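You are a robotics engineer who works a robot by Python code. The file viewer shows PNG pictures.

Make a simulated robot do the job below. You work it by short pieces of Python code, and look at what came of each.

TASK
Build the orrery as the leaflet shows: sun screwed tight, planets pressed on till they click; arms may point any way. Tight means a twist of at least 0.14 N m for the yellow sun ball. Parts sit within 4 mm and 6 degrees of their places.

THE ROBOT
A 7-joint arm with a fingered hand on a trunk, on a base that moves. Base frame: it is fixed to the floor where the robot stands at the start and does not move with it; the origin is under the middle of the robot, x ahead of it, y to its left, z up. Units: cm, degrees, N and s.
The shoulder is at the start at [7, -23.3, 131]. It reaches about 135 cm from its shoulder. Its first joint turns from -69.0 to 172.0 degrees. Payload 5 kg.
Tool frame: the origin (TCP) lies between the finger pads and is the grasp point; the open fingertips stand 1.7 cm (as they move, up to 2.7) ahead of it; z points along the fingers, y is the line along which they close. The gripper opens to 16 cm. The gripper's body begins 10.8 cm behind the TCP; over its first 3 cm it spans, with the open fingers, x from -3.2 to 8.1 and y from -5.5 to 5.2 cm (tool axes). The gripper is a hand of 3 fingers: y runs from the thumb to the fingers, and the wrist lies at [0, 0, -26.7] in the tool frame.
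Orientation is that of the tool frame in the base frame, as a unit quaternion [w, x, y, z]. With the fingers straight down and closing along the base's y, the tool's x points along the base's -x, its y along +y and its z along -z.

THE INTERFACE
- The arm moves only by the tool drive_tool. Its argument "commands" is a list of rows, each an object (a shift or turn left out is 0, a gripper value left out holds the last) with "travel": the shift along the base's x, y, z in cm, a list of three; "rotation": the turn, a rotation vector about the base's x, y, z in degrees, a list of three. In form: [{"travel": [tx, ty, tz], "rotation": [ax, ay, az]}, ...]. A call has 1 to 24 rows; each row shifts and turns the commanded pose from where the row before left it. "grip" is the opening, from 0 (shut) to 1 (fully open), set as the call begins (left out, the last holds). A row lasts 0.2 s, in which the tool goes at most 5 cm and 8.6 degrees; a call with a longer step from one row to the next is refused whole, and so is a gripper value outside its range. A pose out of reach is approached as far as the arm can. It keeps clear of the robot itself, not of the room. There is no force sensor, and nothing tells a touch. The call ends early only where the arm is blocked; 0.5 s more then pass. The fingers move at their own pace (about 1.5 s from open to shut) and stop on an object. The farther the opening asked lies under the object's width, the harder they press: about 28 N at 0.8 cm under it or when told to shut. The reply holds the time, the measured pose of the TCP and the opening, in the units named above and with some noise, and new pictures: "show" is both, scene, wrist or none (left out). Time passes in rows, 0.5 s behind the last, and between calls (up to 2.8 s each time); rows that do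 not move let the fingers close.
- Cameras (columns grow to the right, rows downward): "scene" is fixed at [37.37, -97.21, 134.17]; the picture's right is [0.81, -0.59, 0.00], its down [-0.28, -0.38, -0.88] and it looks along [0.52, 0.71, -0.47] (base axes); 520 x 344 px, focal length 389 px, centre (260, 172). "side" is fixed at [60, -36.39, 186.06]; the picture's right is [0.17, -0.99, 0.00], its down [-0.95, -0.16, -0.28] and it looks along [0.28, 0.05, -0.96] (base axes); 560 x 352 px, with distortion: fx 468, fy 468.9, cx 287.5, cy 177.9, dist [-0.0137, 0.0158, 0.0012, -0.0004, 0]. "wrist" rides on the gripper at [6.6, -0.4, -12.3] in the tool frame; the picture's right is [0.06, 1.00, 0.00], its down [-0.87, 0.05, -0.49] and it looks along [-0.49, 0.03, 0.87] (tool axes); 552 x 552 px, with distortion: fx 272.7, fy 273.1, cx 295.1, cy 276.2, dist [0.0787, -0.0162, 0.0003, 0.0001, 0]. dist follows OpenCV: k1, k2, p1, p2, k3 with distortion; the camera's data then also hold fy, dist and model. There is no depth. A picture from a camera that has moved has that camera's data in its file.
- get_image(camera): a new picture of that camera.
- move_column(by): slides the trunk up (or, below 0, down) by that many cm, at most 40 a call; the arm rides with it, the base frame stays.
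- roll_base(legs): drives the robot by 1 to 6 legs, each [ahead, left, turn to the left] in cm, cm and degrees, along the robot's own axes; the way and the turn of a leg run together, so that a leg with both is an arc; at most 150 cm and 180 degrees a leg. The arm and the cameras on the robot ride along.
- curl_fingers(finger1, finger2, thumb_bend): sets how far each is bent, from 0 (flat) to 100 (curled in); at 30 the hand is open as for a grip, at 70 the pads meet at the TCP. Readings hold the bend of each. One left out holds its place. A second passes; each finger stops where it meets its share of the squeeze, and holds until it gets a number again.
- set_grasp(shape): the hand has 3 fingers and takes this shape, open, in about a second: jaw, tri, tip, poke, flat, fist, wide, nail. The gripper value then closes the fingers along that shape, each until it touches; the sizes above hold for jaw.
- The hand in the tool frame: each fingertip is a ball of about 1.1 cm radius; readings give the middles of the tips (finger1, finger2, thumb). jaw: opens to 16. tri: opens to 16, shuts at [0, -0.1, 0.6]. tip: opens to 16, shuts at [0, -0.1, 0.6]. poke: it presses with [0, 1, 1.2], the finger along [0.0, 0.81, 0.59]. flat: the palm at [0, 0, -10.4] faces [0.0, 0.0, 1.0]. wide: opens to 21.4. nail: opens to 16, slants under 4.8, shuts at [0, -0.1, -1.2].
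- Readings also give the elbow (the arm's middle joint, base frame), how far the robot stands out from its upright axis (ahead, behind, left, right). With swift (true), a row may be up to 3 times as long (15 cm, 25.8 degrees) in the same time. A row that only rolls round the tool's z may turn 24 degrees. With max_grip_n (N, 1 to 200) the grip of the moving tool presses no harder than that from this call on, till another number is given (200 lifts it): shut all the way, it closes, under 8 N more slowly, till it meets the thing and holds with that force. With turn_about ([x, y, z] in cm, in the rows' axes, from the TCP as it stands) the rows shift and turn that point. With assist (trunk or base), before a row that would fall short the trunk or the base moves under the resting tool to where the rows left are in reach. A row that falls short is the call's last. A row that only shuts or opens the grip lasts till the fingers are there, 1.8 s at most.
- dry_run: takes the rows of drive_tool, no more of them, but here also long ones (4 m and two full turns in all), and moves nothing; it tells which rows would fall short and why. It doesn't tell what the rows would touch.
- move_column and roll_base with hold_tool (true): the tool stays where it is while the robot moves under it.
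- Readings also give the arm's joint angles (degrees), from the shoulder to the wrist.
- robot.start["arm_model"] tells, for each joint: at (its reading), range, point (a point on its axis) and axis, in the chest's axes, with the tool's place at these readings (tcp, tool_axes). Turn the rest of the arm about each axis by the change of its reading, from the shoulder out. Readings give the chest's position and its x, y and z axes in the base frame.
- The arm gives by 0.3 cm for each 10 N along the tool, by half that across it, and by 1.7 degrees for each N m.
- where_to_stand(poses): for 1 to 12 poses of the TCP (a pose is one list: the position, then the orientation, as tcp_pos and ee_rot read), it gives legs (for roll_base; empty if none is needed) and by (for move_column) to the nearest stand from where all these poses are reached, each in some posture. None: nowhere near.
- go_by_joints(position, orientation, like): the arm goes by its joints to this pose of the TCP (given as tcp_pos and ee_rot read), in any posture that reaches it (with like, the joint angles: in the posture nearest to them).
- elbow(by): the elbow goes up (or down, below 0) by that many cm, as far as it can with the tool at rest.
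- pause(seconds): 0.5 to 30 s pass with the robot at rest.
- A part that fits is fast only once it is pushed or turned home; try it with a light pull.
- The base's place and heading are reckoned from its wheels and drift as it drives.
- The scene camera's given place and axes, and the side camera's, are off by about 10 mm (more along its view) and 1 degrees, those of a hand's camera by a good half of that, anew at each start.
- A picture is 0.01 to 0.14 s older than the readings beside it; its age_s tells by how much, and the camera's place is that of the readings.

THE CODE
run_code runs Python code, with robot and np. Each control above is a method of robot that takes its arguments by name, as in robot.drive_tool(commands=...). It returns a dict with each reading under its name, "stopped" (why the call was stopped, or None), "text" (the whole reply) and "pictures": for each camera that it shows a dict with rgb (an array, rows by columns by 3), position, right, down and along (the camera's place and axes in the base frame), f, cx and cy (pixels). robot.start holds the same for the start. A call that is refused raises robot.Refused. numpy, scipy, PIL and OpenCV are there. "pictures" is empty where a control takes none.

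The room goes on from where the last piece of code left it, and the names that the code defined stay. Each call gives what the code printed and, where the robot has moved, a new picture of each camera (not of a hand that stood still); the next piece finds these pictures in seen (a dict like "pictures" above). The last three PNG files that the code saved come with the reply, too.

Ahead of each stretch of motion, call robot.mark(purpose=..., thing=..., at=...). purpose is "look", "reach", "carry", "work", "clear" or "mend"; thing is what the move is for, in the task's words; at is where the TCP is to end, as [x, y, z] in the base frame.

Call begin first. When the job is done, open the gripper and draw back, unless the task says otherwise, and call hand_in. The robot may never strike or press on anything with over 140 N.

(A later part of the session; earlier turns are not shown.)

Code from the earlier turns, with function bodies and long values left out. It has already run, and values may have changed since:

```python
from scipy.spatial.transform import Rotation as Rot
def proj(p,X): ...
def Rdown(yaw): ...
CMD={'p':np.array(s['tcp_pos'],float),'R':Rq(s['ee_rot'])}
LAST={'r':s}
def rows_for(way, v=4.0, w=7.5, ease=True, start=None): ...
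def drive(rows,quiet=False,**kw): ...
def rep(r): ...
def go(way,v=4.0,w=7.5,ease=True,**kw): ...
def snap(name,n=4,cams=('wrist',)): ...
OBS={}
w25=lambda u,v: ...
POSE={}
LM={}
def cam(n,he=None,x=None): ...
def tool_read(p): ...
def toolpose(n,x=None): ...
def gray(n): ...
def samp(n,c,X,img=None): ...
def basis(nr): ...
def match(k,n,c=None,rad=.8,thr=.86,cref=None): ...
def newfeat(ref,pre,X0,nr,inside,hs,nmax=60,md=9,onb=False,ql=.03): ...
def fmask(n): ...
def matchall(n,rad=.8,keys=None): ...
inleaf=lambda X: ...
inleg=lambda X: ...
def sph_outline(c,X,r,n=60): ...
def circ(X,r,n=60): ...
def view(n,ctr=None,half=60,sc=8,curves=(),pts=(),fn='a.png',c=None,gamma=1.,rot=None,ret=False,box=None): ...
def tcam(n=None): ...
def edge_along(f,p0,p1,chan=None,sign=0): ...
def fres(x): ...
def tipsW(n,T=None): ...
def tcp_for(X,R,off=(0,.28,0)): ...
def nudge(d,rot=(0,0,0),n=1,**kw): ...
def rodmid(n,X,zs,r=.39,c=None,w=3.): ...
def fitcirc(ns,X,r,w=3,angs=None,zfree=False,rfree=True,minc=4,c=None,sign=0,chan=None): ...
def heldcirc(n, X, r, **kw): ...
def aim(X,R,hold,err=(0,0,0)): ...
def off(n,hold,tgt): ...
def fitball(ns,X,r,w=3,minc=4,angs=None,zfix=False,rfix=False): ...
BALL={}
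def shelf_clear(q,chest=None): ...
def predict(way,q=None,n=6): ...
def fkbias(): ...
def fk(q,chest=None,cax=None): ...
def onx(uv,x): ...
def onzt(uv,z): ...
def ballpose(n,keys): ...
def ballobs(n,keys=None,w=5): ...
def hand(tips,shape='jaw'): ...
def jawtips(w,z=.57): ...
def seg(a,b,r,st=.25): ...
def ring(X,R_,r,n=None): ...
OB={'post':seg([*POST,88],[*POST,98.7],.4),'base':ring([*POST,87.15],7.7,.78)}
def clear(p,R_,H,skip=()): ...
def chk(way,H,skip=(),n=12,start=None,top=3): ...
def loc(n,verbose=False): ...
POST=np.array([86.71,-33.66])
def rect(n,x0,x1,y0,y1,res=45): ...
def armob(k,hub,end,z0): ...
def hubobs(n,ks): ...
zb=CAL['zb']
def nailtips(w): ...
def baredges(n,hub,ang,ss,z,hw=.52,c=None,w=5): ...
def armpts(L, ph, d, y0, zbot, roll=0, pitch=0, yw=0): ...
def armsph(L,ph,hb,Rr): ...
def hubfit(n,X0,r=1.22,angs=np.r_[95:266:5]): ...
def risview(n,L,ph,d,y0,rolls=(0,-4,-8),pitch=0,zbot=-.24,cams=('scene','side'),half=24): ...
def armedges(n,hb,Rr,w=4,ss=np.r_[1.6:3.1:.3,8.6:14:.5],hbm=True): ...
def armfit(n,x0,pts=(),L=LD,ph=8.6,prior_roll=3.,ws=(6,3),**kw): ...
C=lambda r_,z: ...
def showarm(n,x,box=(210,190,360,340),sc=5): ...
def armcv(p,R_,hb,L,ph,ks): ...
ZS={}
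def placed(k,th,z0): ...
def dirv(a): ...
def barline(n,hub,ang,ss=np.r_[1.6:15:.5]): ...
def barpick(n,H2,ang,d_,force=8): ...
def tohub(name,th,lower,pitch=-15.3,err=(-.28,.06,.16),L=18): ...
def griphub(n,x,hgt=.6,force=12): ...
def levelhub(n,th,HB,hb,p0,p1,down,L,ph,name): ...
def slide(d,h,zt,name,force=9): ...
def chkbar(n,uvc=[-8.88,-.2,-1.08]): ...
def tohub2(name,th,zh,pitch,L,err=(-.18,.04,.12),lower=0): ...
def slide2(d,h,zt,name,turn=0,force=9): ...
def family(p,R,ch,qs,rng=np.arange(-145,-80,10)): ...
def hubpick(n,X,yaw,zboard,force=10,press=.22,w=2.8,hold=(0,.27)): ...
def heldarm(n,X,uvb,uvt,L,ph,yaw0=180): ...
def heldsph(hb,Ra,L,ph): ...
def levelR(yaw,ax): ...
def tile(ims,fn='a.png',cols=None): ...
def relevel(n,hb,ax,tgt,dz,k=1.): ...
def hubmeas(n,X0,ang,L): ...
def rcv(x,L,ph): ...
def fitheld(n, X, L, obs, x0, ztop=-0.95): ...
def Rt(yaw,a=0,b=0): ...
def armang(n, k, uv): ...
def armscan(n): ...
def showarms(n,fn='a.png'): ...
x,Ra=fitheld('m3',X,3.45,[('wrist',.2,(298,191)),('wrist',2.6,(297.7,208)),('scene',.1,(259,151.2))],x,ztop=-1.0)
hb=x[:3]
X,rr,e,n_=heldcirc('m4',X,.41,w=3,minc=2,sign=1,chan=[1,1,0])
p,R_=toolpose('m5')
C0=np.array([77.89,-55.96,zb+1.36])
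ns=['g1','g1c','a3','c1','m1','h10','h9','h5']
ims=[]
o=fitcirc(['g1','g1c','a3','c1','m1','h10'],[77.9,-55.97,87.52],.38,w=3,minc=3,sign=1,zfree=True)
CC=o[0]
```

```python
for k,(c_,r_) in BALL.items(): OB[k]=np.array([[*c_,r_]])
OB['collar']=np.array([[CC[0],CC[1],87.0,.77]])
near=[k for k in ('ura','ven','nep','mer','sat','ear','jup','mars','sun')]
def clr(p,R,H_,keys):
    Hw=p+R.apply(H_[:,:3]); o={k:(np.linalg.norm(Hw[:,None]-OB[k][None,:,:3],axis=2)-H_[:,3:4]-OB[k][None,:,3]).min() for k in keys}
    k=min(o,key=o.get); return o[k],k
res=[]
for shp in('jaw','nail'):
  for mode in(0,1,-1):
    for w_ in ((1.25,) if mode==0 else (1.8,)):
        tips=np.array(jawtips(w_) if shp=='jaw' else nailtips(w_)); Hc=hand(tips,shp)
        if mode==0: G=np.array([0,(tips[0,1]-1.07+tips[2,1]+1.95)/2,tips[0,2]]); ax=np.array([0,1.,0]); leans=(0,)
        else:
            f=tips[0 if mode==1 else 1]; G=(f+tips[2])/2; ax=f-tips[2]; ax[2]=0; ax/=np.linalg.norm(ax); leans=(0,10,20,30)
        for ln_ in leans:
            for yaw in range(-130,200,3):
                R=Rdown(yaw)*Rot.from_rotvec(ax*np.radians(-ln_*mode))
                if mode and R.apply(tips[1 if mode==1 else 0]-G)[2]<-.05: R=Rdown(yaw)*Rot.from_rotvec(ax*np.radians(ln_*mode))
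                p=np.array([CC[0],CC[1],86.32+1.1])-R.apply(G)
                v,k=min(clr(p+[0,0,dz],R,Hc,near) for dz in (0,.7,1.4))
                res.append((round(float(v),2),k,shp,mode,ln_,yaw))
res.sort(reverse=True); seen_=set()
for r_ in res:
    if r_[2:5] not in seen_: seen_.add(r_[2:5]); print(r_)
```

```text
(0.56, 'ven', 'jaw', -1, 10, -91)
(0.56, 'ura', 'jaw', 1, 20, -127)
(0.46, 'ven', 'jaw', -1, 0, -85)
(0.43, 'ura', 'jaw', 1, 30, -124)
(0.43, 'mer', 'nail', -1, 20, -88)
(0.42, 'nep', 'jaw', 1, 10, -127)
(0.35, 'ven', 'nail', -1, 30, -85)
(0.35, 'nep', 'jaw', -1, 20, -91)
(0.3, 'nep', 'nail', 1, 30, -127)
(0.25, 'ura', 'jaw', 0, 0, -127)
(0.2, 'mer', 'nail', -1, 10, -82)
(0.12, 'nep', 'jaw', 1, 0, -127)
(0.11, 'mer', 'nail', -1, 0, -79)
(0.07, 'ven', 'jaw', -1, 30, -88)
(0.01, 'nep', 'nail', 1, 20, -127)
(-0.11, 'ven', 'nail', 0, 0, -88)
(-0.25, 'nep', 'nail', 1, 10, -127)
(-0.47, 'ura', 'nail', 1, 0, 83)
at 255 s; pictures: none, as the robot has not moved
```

```python
placed('B',165,95.55); placed('H',172,93.8); placed('G',305,94.65); placed('E',224,92.94)
r=drive([{'travel':[0,0,.3]},{'travel':[0,0,.1]},{'travel':[0,0,0]}]+rows_for([([86.7,-33.9,101.8],Rdown(-52))],v=2.5,start=(CMD['p']+[0,0,.4],CMD['R'])),grip=2.8/16)
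R=Rdown(-126); g=aim([CC[0],CC[1],91],R,[0,.25,0],(-.15,.1,.1)); print(g)
robot.mark(purpose='reach',thing='black collar',at=[float(g[0]),float(g[1]),88.0])
r=robot.set_grasp(shape='jaw'); LAST['r']=r; rep(r)
way=[([83,-44,101.8],Rdown(-82)),([79,-53,98],Rdown(-115)),([g[0],g[1],93.5],R),(g,R)]
chk(way,hand(jawtips(6),'jaw')); predict(way)
r=go(way,v=3.3,w=8,grip=1.3/16)
snap('n1',4,('wrist','scene','side')); loc('n1')
o=fitcirc(['n1'],CC,.4,w=4,minc=3,sign=1); print(o)
view('n1',ctr=CC,half=90,sc=5,curves=[circ(o[0],.4,20),circ(o[0],.77,30)],gamma=.6)
oo=armscan('n1'); print(oo)
for k,t in oo.items(): placed(k,t,ZS[k])
showarms('n1','b.png')
```

```text
t 260.4 cmd [ 86.7 -33.9 101.8] tcp [86.68, -33.72, 101.82] err [-0.02  0.18  0.02] rot err [-0.46  0.1   0.41] yaw -51.6 grip 2.78 nail
   q [112.8, 38.2, -120.6, 86.5, -75.3, 18.1, 97.5] tips [[1.51, 2.53, -1.23], [-1.49, 2.47, -1.22], [0.04, -2.61, -1.29]] bend [68.0, 68.0, 53.0] chest [0.64, -0.57, 130.99]
[ 77.888 -55.936  90.9  ]
t 261.3 cmd [ 86.7 -33.9 101.8] tcp [86.68, -33.73, 101.8] err [-0.02  0.17  0.  ] rot err [-0.46  0.1   0.41] yaw -51.6 grip 15.18 jaw
   q [112.8, 38.2, -120.6, 86.5, -75.3, 18.1, 97.5] tips [[1.5, 8.68, 0.73], [-1.52, 8.7, 0.79], [0.01, -8.81, 0.6]] bend [32.0, 32.0, 33.0] chest [0.63, -0.58, 130.99]
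 -> [ 83.  -44.  101.8] [('post', 1.53), ('risG', 2.0), ('risE', 2.1)]
 -> [ 79 -53  98] [('risE', 5.08), ('risG', 5.19), ('armG', 6.99)]
 -> [ 77.9 -55.9  93.5] [('nep', 3.0), ('ura', 3.68), ('mer', 4.26)]
 -> [ 77.9 -55.9  90.9] [('nep', 0.59), ('ura', 1.73), ('mer', 2.26)]
[ 83.  -44.  101.8] -82 q [ 113.   48. -120.   89.  -78.   16.  121.] err 0.0 shelf 6.6
[ 79 -53  98] -115 q [ 111.   56. -120.   90.  -78.   12.  147.] err 0.0 shelf 7.4
[ 77.9 -55.9  93.5] -126 q [ 108.   59. -120.   89.  -76.   10.  155.] err 0.0 shelf 9.0
[ 77.9 -55.9  90.9] -126 q [ 106.   58. -121.   89.  -74.    9.  155.] err 0.0 shelf 9.1
t 264.3 cmd [ 77.89 -55.94  90.9 ] tcp [77.7, -55.75, 90.78] err [-0.19  0.19 -0.12] rot err [-0.1   0.2   0.26] yaw -125.7 grip 1.26 jaw
   q [108.5, 57.7, -123.0, 89.4, -73.1, 9.6, 156.1] tips [[1.48, 1.68, 0.71], [-1.49, 1.53, 0.69], [-0.01, -2.0, 0.54]] bend [67.0, 67.0, 66.0] chest [0.65, -0.59, 130.79]
n1 feats 0 4 tool [ 77.74 -55.8   90.95] -cmd [-0.15  0.13  0.05] rot-cmd [-0.19  0.3   0.16]
(array([ 77.971, -55.969,  87.594]), np.float64(0.4267637208633257), np.float64(0.010998794190040878), 60)
{'D': np.float64(137.0), 'A': np.float64(172.0), 'F': np.float64(102.0), 'C': np.float64(42.5), 'E': np.float64(214.0), 'H': np.float64(170.0), 'G': np.float64(302.0), 'B': np.float64(166.0)}
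at 264 s; pictures: scene, wrist, side, a.png, b.png
```

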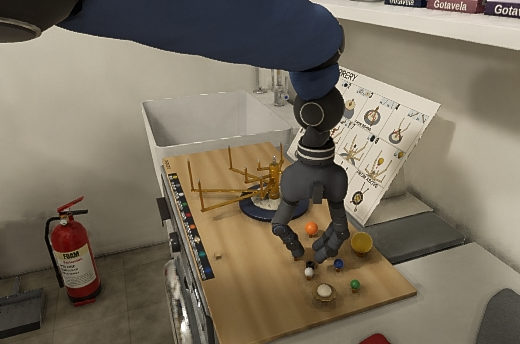

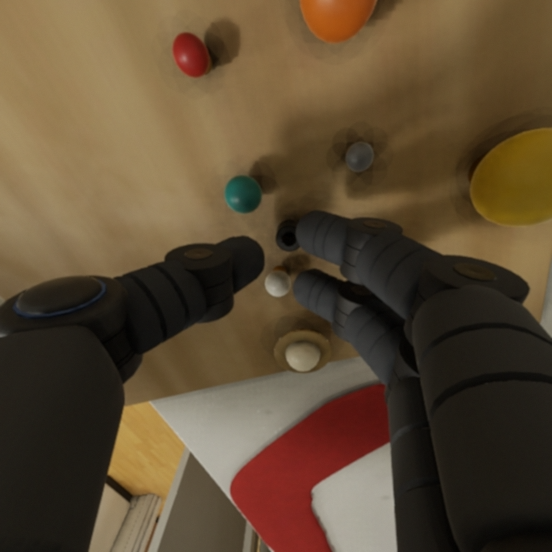

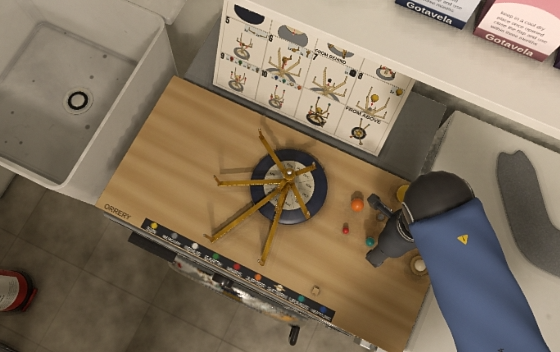

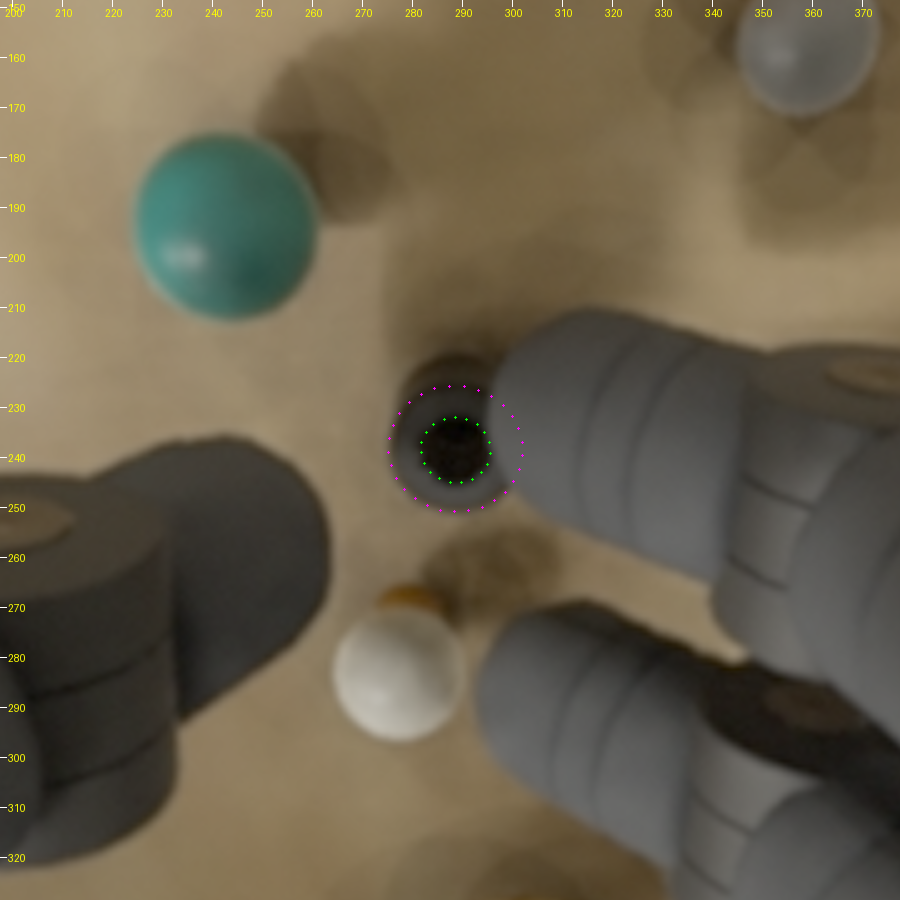

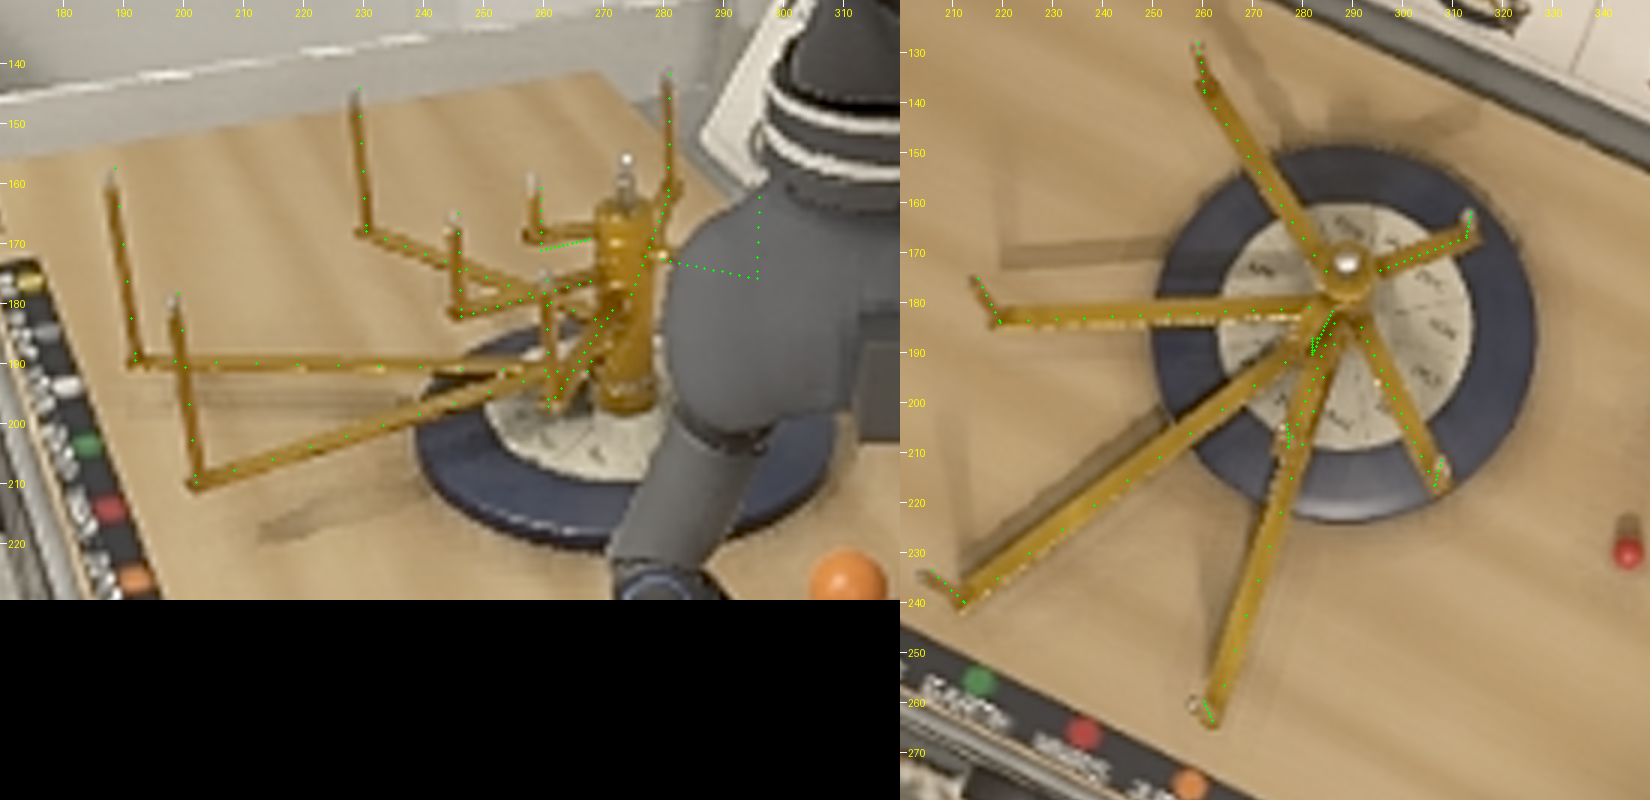

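```python
for k,(c_,r_) in BALL.items():
    OB[k]=np.array([[*(LM[k] if k in LM else c_),r_]])
    if k in('ura','nep','ven','mer'): print(k,LM[k],c_)
CC=np.array([77.955,-55.975,87.59])
tips=[[1.5,1.65,.7],[-1.5,1.6,.7],[0,-1.95,.54]]; Hc=hand(tips,'jaw'); res=[]
for yaw in np.arange(-134,-116,2):
    for ox in(-.15,0,.15):
        for oy in(.15,.28,.4):
            R=Rdown(yaw); p=aim([CC[0],CC[1],88.05],R,[ox,oy,0]); v,k=min(clr(p+[0,0,dz],R,Hc,near) for dz in (0,.4,.8,1.2,1.6))
            res.append((round(float(v),2),k,int(yaw),ox,oy))
res.sort(reverse=True); print(res[:8]); print([r_ for r_ in res if r_[3]==0 and r_[4]==.28])
p,R_=toolpose('n1'); Hw=p+R_.apply(Hc[:,:3])
view('n1',box=(130,150,450,350),sc=5,curves=[np.concatenate([sph_outline(cam('n1'),Hw[i],Hc[i,3]) for i in (0,5,15,20,30,35)])],gamma=.6)
```

```text
ura [ 77.443 -52.572  88.073] [ 77.396 -52.563  88.111]
mer [ 83.196 -54.234  87.742] [ 83.158 -54.23   87.792]
nep [ 81.622 -59.602  88.086] [ 81.591 -59.601  88.111]
ven [ 75.877 -57.932  87.935] [ 75.847 -57.929  87.962]
[(0.31, 'nep', -128, 0.15, 0.15), (0.3, 'ven', -126, 0.15, 0.28), (0.3, 'nep', -124, 0, 0.4), (0.28, 'ven', -126, 0, 0.4), (0.28, 'nep', -126, 0, 0.28), (0.27, 'ven', -124, 0.15, 0.4), (0.27, 'ura', -124, -0.15, 0.4), (0.27, 'nep', -122, 0.15, 0.4)]
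[(0.28, 'nep', -126, 0, 0.28), (0.23, 'ura', -128, 0, 0.28), (0.21, 'nep', -124, 0, 0.28), (0.14, 'ura', -130, 0, 0.28), (0.14, 'nep', -122, 0, 0.28), (0.09, 'nep', -120, 0, 0.28), (0.04, 'ura', -132, 0, 0.28), (0.04, 'nep', -118, 0, 0.28), (-0.05, 'ura', -134, 0, 0.28)]
at 264 s; pictures: a.png
```

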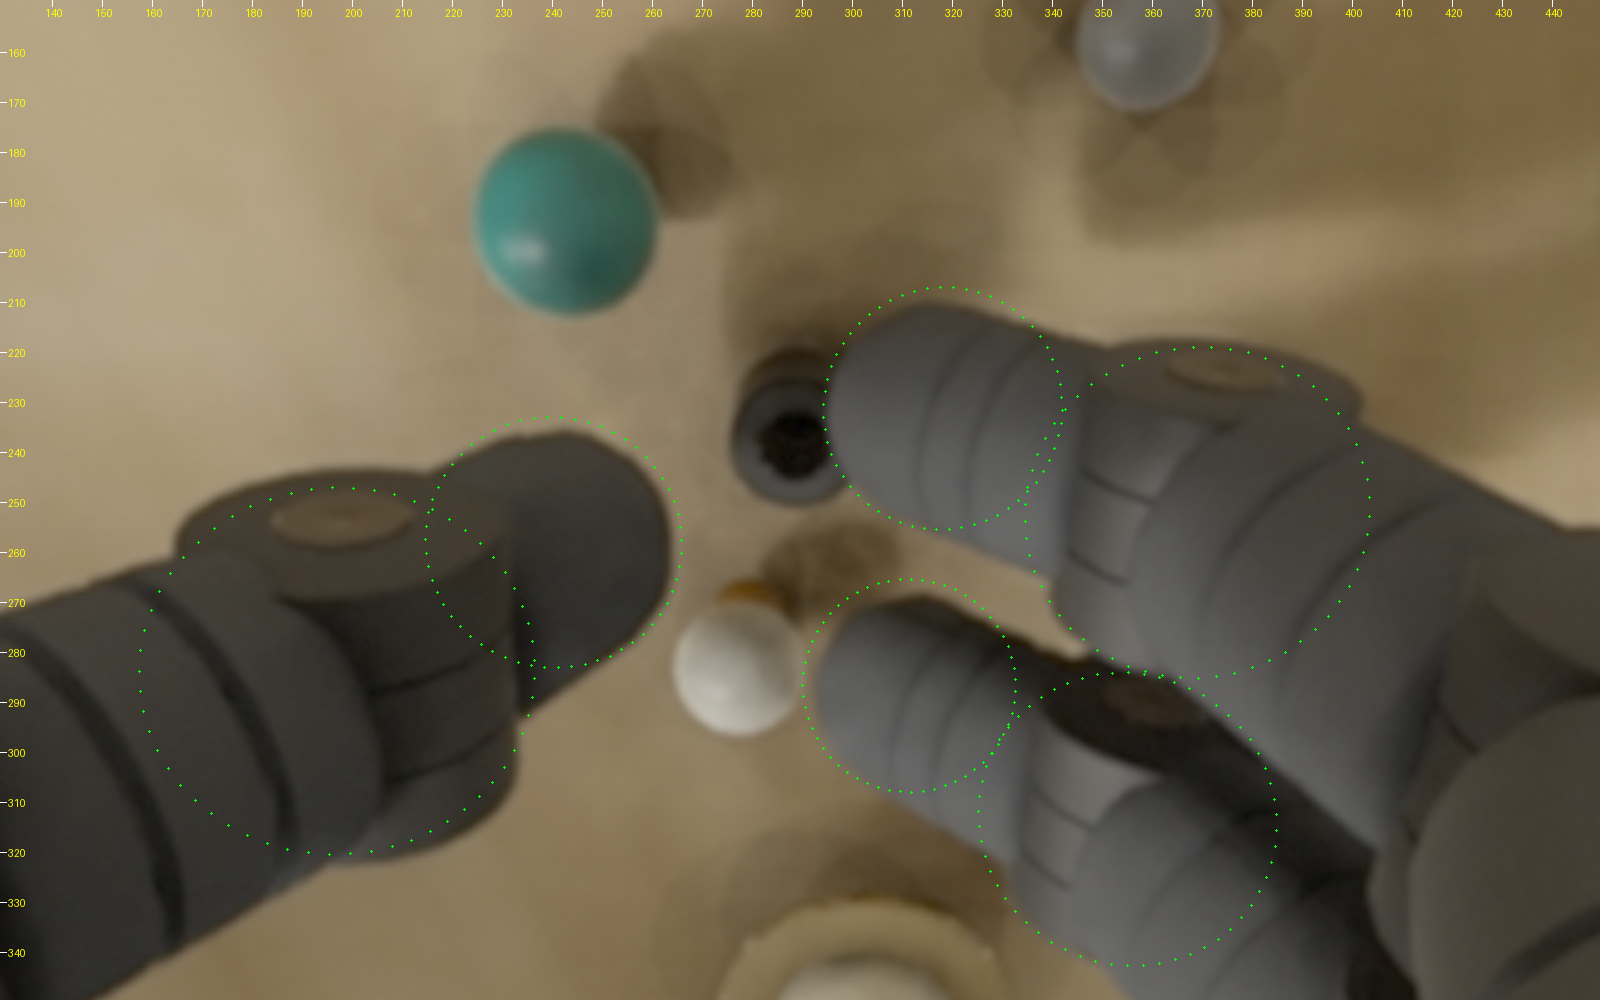

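```python
p,R_=toolpose('n1'); err=p-CMD['p']; R=Rdown(-126.1)
g=aim([CC[0],CC[1],88.0],R,[.03,.3,0],err+[.03,0,.08]); print(g-CMD['p'])
r=drive(rows_for([(g+[0,0,1.6],R)],v=1.0,ease=False)+[{'travel':[0,0,-z]} for z in (.7,.55,.35)])
snap('n2',3)
p,R_=toolpose('n2'); X,rr,e,n_=heldcirc('n2',[0,.3,.42],.41,w=5,minc=2,sign=1); print(X,rr,e,n_,p)
view('n2',box=(180,170,400,340),sc=5,gamma=.55,c=tcam(),curves=[circ(X,.41,20)])
```

```text
[-0.072 -0.018 -3.034]
t 265.8 cmd [ 77.82 -55.95  87.87] tcp [77.89, -55.83, 88.14] err [0.07 0.12 0.27] rot err [-0.1   0.2   0.36] yaw -125.7 grip 1.25 jaw
   q [105.8, 57.6, -122.7, 88.8, -71.2, 8.5, 156.0] tips [[1.52, 1.63, 0.58], [-1.52, 1.67, 0.58], [0.03, -1.76, 0.51]] bend [67.0, 67.0, 67.0] chest [0.49, -0.71, 130.68]
[0.008 0.328 0.42 ] 0.41517162984559647 0.007710605248880842 60 [ 77.823 -55.77   88.126]
at 266 s; pictures: scene, wrist, side, a.png
```

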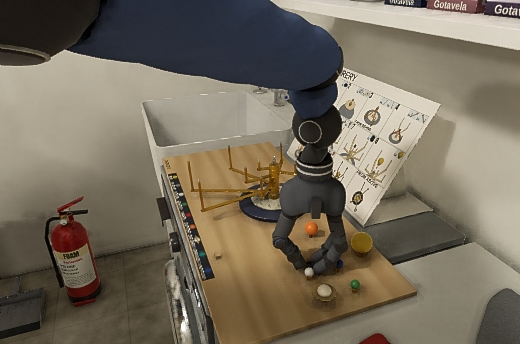

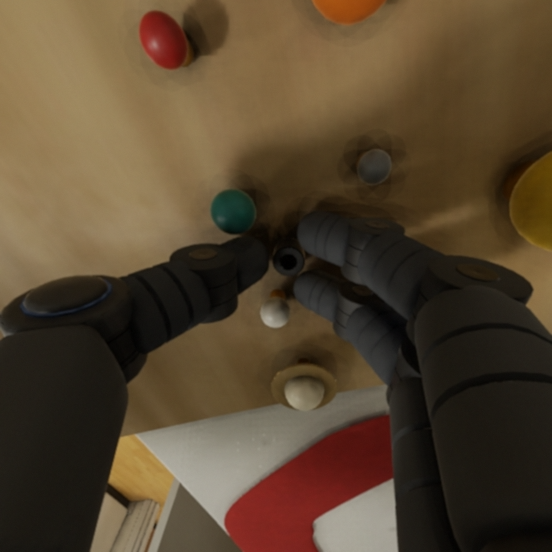

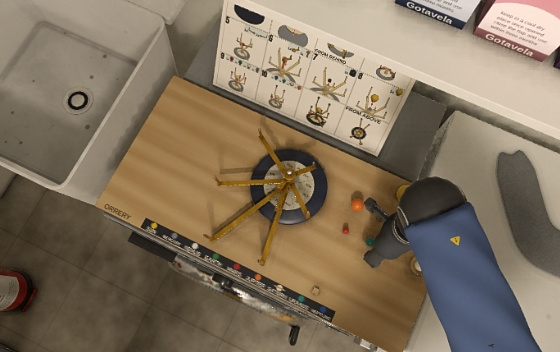

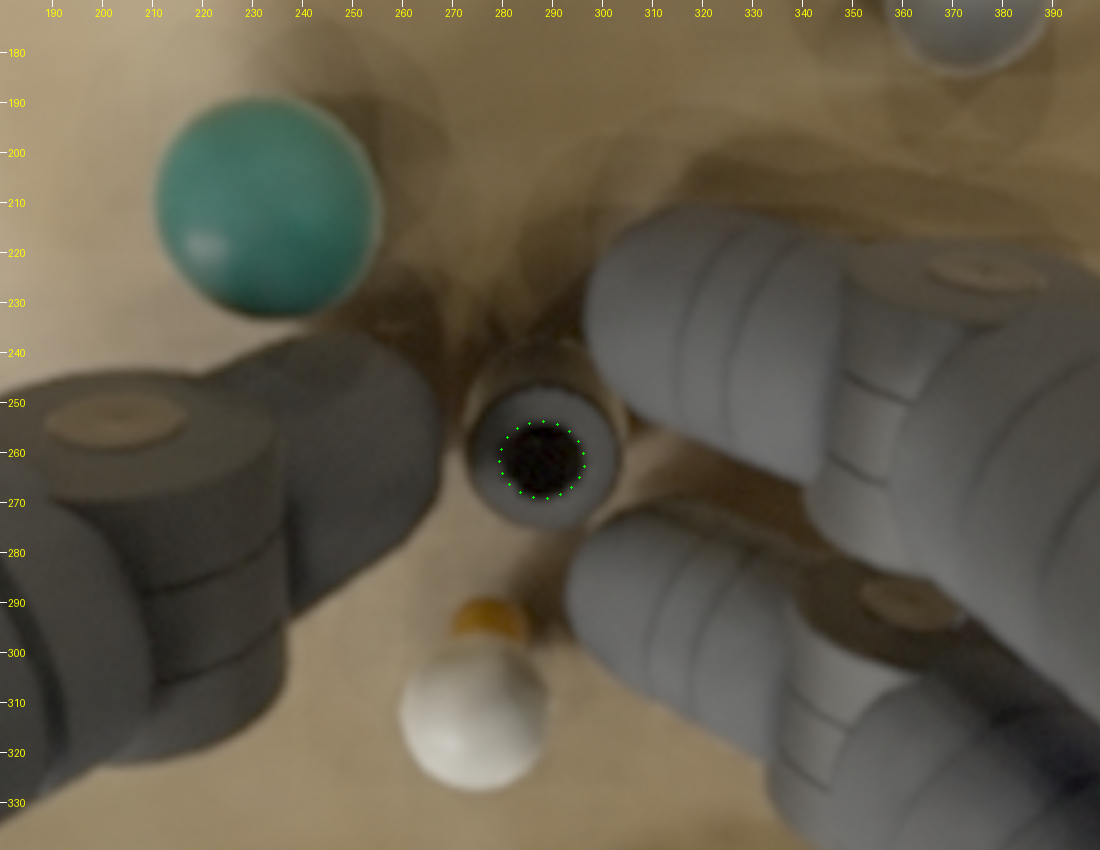

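```python
r=nudge([0,0,0],n=7,grip=0,max_grip_n=4)
snap('n3',4); loc('n3')
p,R_=toolpose('n3'); X,rr,e,n_=heldcirc('n3',X,.41,w=5,minc=2,sign=1); print(X,rr,e,n_,p)
Hc=hand(r['fingertips'],'jaw')
for k in('ven','ura','nep'): print(k,R_.inv().apply(OB[k][0,:3]-p),[round(clr(p+[0,0,dz],R_,Hc,[k])[0],2) for dz in (0,.3,.6,.9,1.3)])
view('n3',box=(180,170,400,340),sc=5,gamma=.55,c=tcam(),curves=[circ(X,.41,20)])
```

```text
t 267.3 cmd [ 77.82 -55.95  87.87] tcp [77.87, -55.78, 88.12] err [0.05 0.17 0.25] rot err [0.05 0.41 0.36] yaw -125.7 grip 0.39 jaw
   q [105.8, 57.5, -122.7, 88.7, -71.2, 8.7, 155.9] tips [[1.49, 0.98, 0.57], [-1.49, 1.21, 0.63], [-0.03, -1.42, 0.54]] bend [70.0, 70.0, 69.0] chest [0.48, -0.69, 130.67]
n3 feats 0 2 tool [ 77.79 -55.56  88.15] -cmd [-0.03  0.39  0.28] rot-cmd [-0.05  0.39  0.33]
[-0.023  0.348  0.42 ] 0.43437251913485386 0.013442491629345493 48 [ 77.789 -55.563  88.15 ]
ven [-3.039 -0.165  0.23 ] [np.float64(0.22), np.float64(0.18), np.float64(0.19), np.float64(0.23), np.float64(0.36)]
ura [ 2.225 -2.029  0.077] [np.float64(0.13), np.float64(0.17), np.float64(0.24), np.float64(0.29), np.float64(0.4)]
nep [-1.037  5.471  0.042] [np.float64(0.58), np.float64(0.74), np.float64(0.92), np.float64(1.12), np.float64(1.4)]
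at 267 s; pictures: scene, wrist, side, a.png
```

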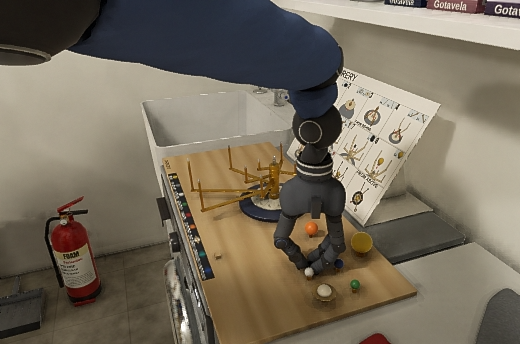

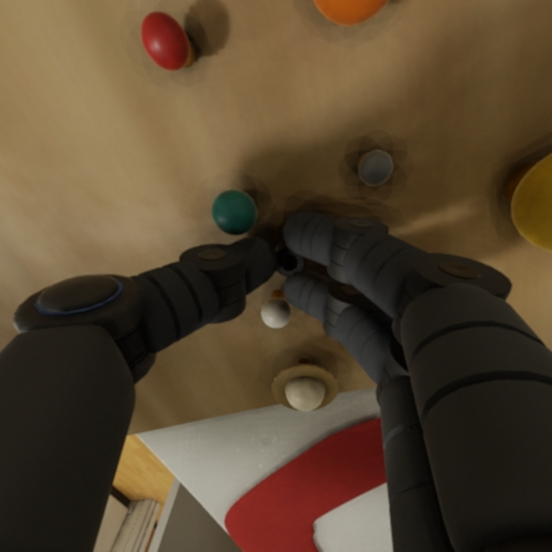

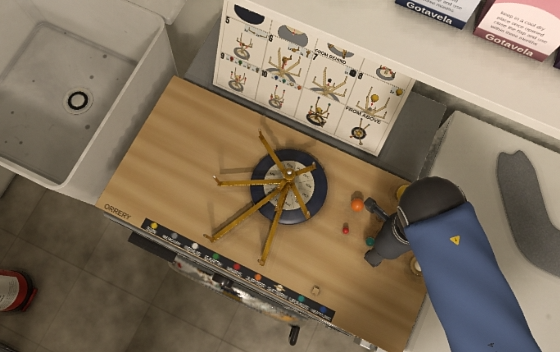

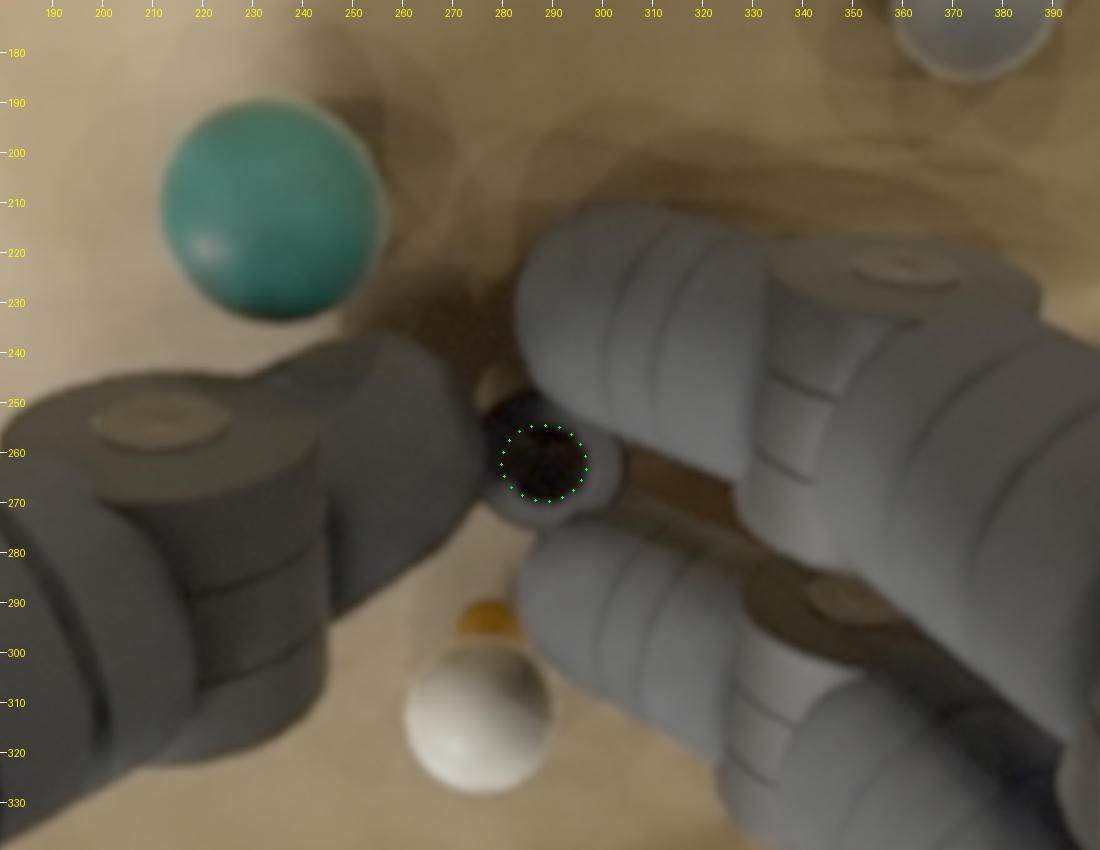

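```python
robot.mark(purpose='carry',thing='black collar',at=[86.7,-33.7,101.2])
r=drive([{'travel':[0,0,z]} for z in (.4,.7,.9,1.2,1.0)])
snap('n4',4,('wrist','scene'))
X,rr,e,n_=heldcirc('n4',X,.41,w=4,minc=2,sign=1); print(X,rr,e,n_)
p,R_=toolpose('n4')
tile([view('n4',box=(240,215,340,305),sc=9,gamma=.5,c=tcam(),curves=[circ(X,.41,20),circ(X,.77,30),circ(X+[0,0,1.27],.77,30)],ret=True),view('n4_scene',box=(280,220,350,290),sc=11,gamma=.6,curves=[p+R_.apply(circ(X+[0,0,1.27],.77,20))],ret=True)])
```

```text
t 268.7 cmd [ 77.82 -55.95  92.07] tcp [77.66, -55.83, 92.11] err [-0.16  0.12  0.04] rot err [-0.05  0.36  0.36] yaw -125.7 grip 0.34 jaw
   q [109.1, 58.0, -122.3, 89.7, -74.3, 9.8, 156.0] tips [[1.49, 0.98, 0.57], [-1.49, 1.21, 0.63], [-0.03, -1.42, 0.54]] bend [70.0, 69.0, 69.0] chest [0.53, -0.73, 130.66]
[-0.12   0.401  0.42 ] 0.34770328669197087 0.023811813061437426 53
at 269 s; pictures: scene, wrist, side, a.png
```

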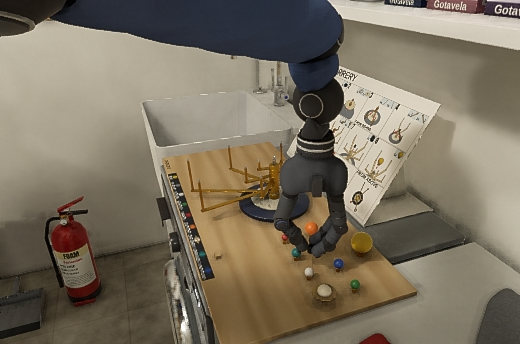

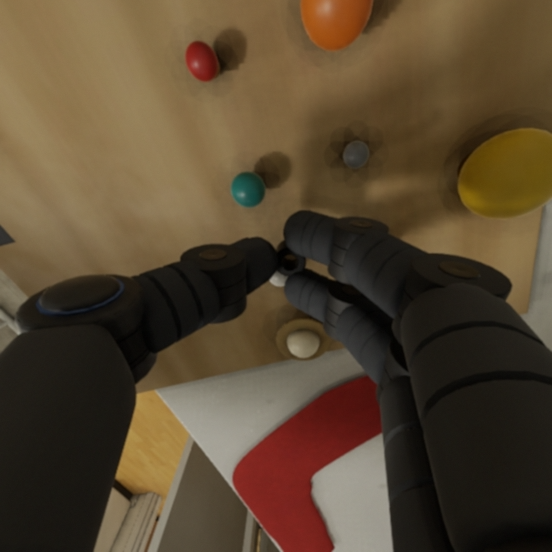

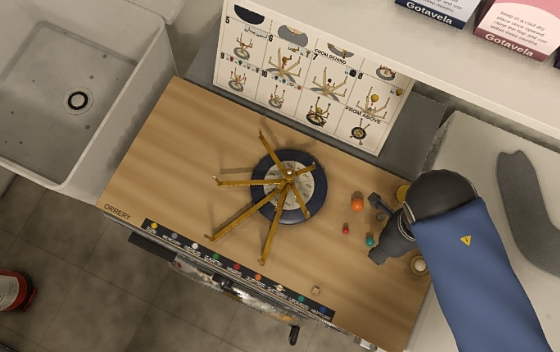

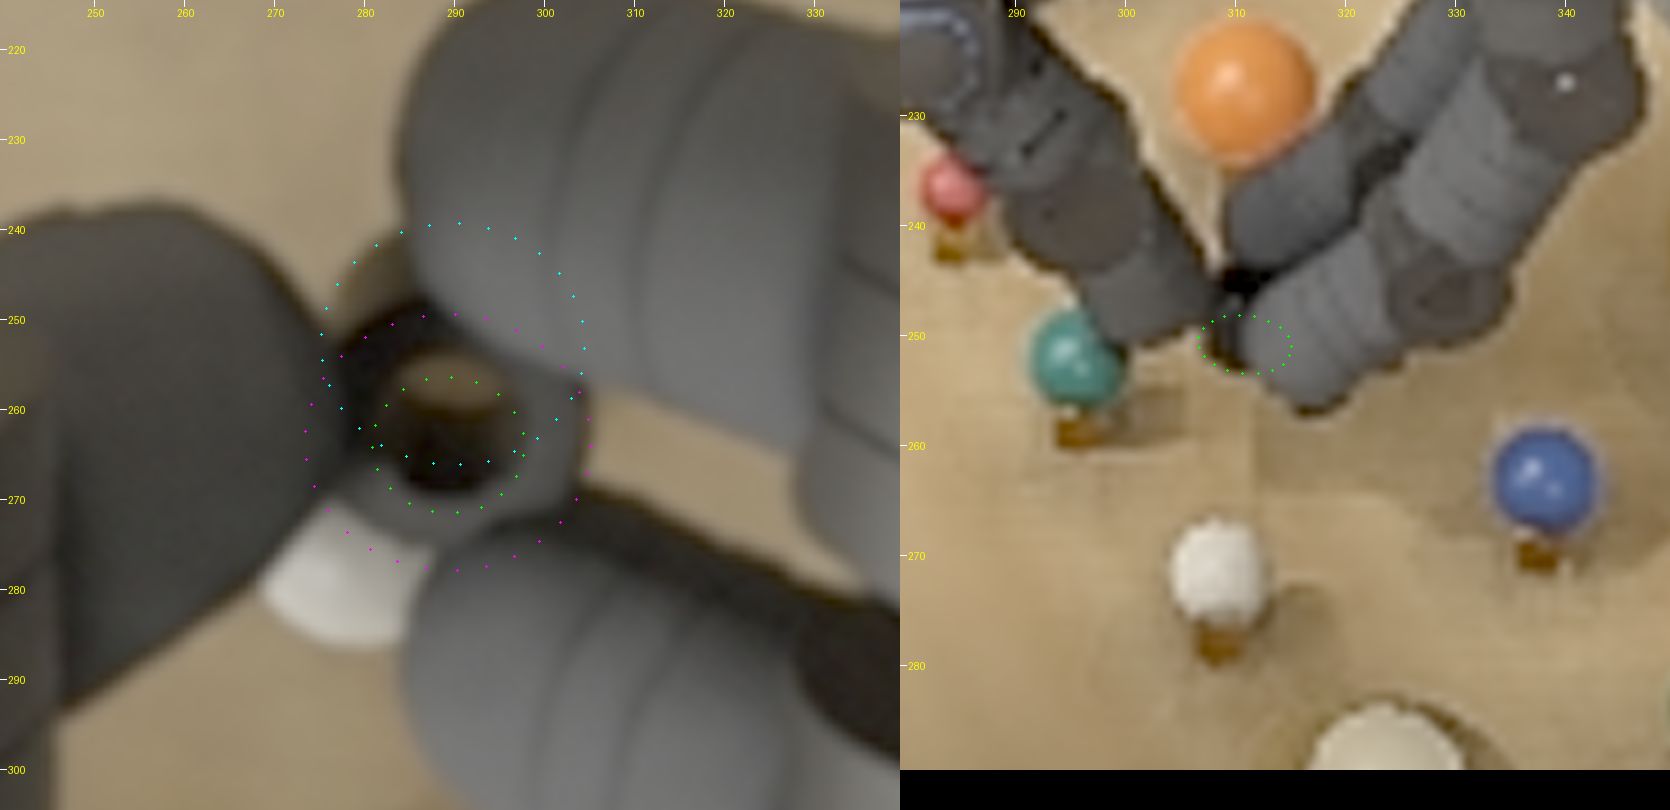

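```python
for k in [k for k in OBS if k[0]=='n3']: OBS.pop(k)
POSE.pop('n3',None); OB.pop('collar',None); placed('B',158,95.9)
Hc=hand(r['fingertips'],'jaw'); hb=np.array([-.12,.36,1.8])
for yaw in (-70,-55,-40,-25,-10,5): print(yaw,[sorted([(round(float(v),2),k) for k,v in clear(aim([*POST,96.7],Rdown(yaw),hb),Rdown(yaw),h_,skip=('post','armB','armG')).items()])[:2] for h_ in (Hc,hand(jawtips(3),'jaw'))])
R=Rdown(-30); g=aim([*POST,99.5],R,hb,(-.12,.1,.08))
way=[([78.5,-54.5,96],Rdown(-120)),([80.5,-49,101.5],Rdown(-95)),([84.5,-39,102],Rdown(-50)),([86.3,-34.8,101.9],Rdown(-34)),(g,R)]
chk(way,Hc)
robot.mark(purpose='carry',thing='black collar',at=[float(v) for v in g])
r=go(way,v=3.4,w=8)
snap('n5',4,('wrist','scene')); loc('n5')
d,h=off('n5',hb,POST); p,R_=toolpose('n5')
tile([view('n5',box=(240,195,340,295),sc=8,gamma=.5,curves=[p+R_.apply(circ([-.08,.36,.54],.42,20)),p+R_.apply(circ(hb,.77,30)),circ([*POST,99],.17,12),circ([*POST,96.75],1.21,30)],ret=True),view('n5_scene',box=(240,125,310,195),sc=11,gamma=.6,curves=[p+R_.apply(circ(hb,.77,20)),circ([*POST,96.75],1.21,30)],ret=True)])
```

```text
-70 [[(0.73, 'risB'), (2.2, 'armH')], [(0.74, 'risB'), (2.56, 'risG')]]
-55 [[(1.26, 'risB'), (2.2, 'armH')], [(1.51, 'risB'), (2.57, 'armH')]]
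-40 [[(0.98, 'risB'), (2.2, 'armH')], [(2.24, 'risB'), (2.57, 'armH')]]
-25 [[(0.6, 'risB'), (2.2, 'armH')], [(1.59, 'risB'), (2.58, 'armH')]]
-10 [[(0.35, 'risB'), (2.2, 'armH')], [(0.89, 'risB'), (2.23, 'risG')]]
5 [[(0.04, 'risB'), (2.03, 'risG')], [(0.19, 'risB'), (1.42, 'risG')]]
 -> [ 78.5 -54.5  96. ] [('ven', 2.48), ('ura', 2.49), ('nep', 3.47)]
 -> [ 80.5 -49.  101.5] [('ura', 5.8), ('ven', 6.84), ('nep', 6.96)]
 -> [ 84.5 -39.  102. ] [('post', 3.39), ('risG', 3.47), ('risE', 3.98)]
 -> [ 86.3 -34.8 101.9] [('post', 1.39), ('risB', 2.37), ('risG', 2.87)]
 -> [ 86.5 -34.  101.2] [('post', 1.0), ('risB', 1.84), ('armB', 2.83)]
t 272.0 cmd [ 86.55 -34.01 101.22] tcp [86.32, -33.96, 101.15] err [-0.23  0.05 -0.07] rot err [-0.25 -0.05 -0.13] yaw -30.1 grip 0.23 jaw
   q [114.9, 37.6, -125.1, 87.7, -71.6, 19.6, 77.3] tips [[1.5, 1.15, 0.61], [-1.42, 1.19, 0.66], [0.05, -1.35, 0.39]] bend [70.0, 69.0, 69.0] chest [0.71, -0.58, 131.03]
n5 feats 65 5 tool [ 86.41 -34.   101.28] -cmd [-0.13  0.01  0.06] rot-cmd [-0.27 -0.1  -0.09]
held point [ 86.702 -33.758  99.475] to go [0.008 0.098] tilt [-0.1   0.27]
at 272 s; pictures: scene, wrist, side, a.png
```

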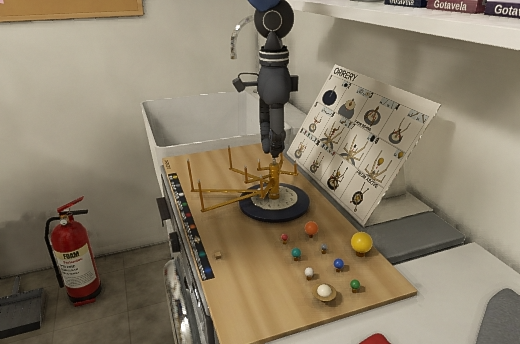

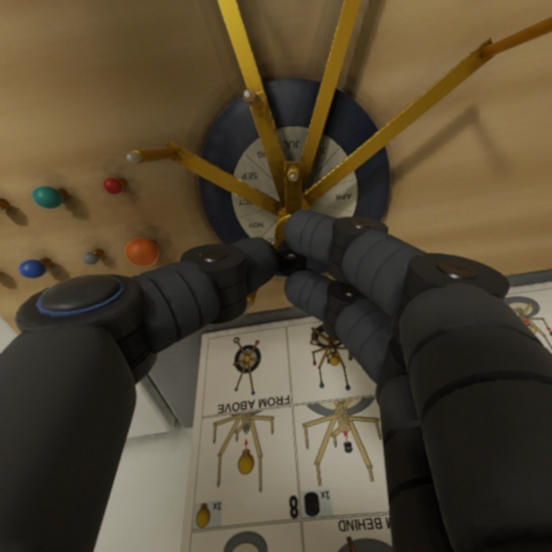

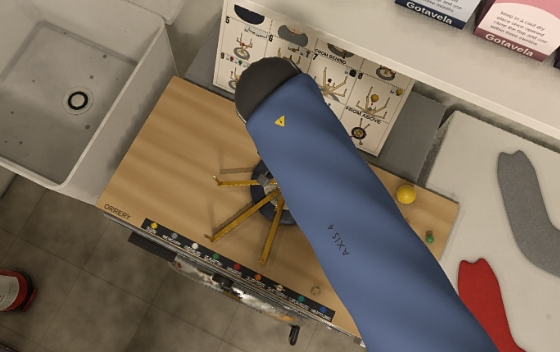

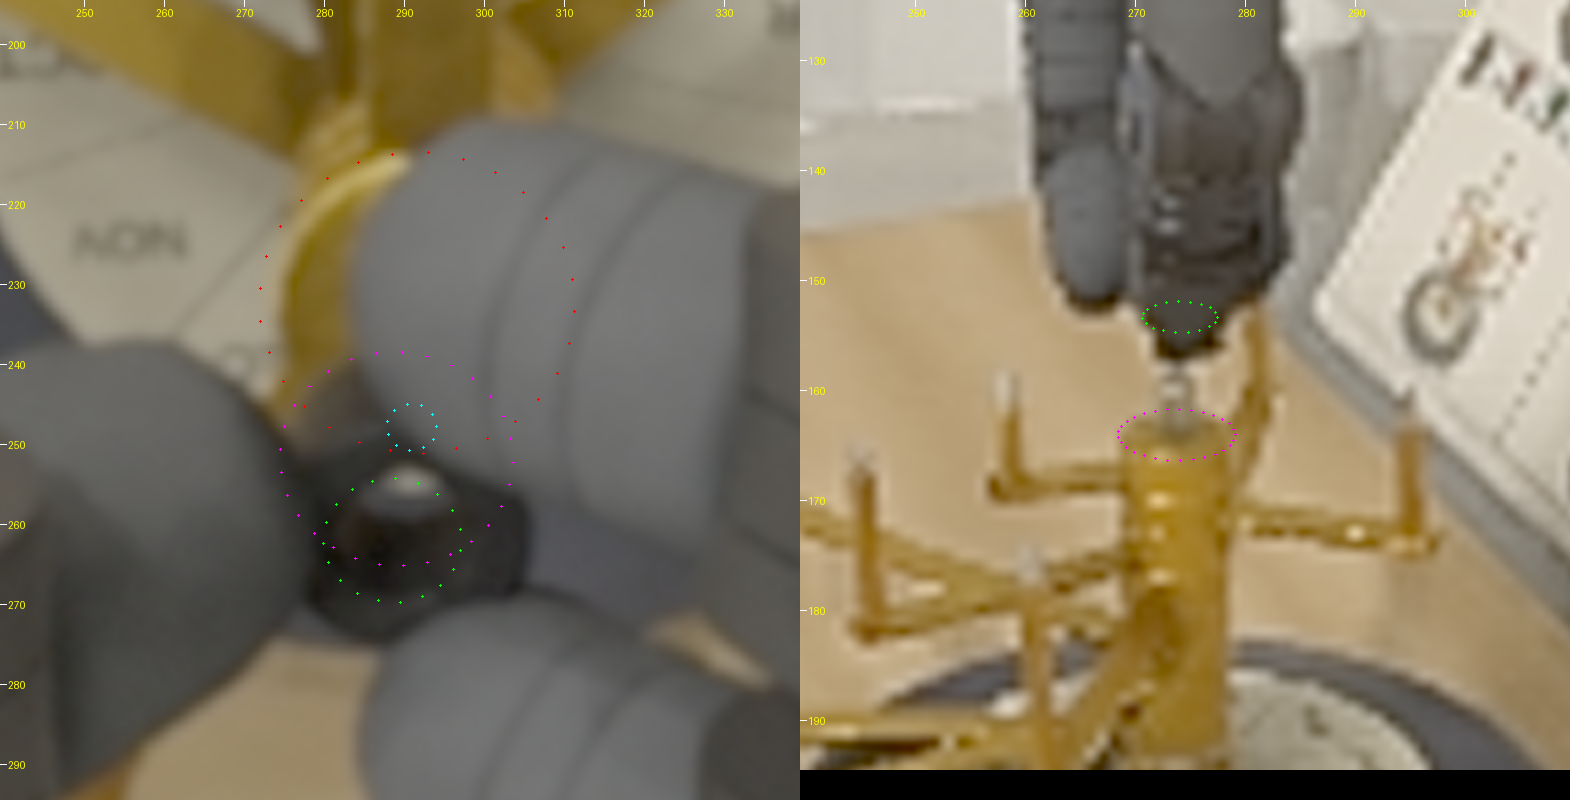

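```python
hb=np.array([-.12,.41,1.8])
robot.mark(purpose='work',thing='black collar',at=[86.55,-33.95,98.5])
r=drive([{'travel':[0,.07,-.25]},{'travel':[0,0,-.55]},{'travel':[0,0,-.5]}])
snap('n6',6,('wrist','scene')); loc('n6')
d,h=off('n6',hb,POST); p,R_=toolpose('n6')
tile([view('n6',box=(255,215,325,285),sc=12,gamma=.45,curves=[p+R_.apply(circ([-.02,.42,.54],.42,20)),p+R_.apply(circ(hb,.77,30)),circ([*POST,99],.17,12),circ([*POST,96.75],1.21,30)],ret=True),view('n6_scene',box=(250,135,300,185),sc=16,gamma=.6,curves=[p+R_.apply(circ(hb,.77,20))],ret=True)])
```

```text
t 272.8 cmd [ 86.55 -33.94  99.92] tcp [86.42, -33.93, 99.95] err [-0.13  0.01  0.03] rot err [-0.25 -0.05 -0.13] yaw -30.1 grip 0.18 jaw
   q [114.0, 37.6, -125.0, 87.6, -71.0, 19.0, 77.6] tips [[1.5, 1.15, 0.61], [-1.42, 1.19, 0.66], [0.05, -1.35, 0.39]] bend [70.0, 69.0, 69.0] chest [0.71, -0.58, 131.03]
n6 feats 62 5 tool [ 86.44 -33.86 100.07] -cmd [-0.11  0.08  0.15] rot-cmd [-0.16 -0.17 -0.15]
held point [ 86.754 -33.571  98.272] to go [-0.044 -0.089] tilt [-0.17  0.16]
at 273 s; pictures: scene, wrist, side, a.png
```

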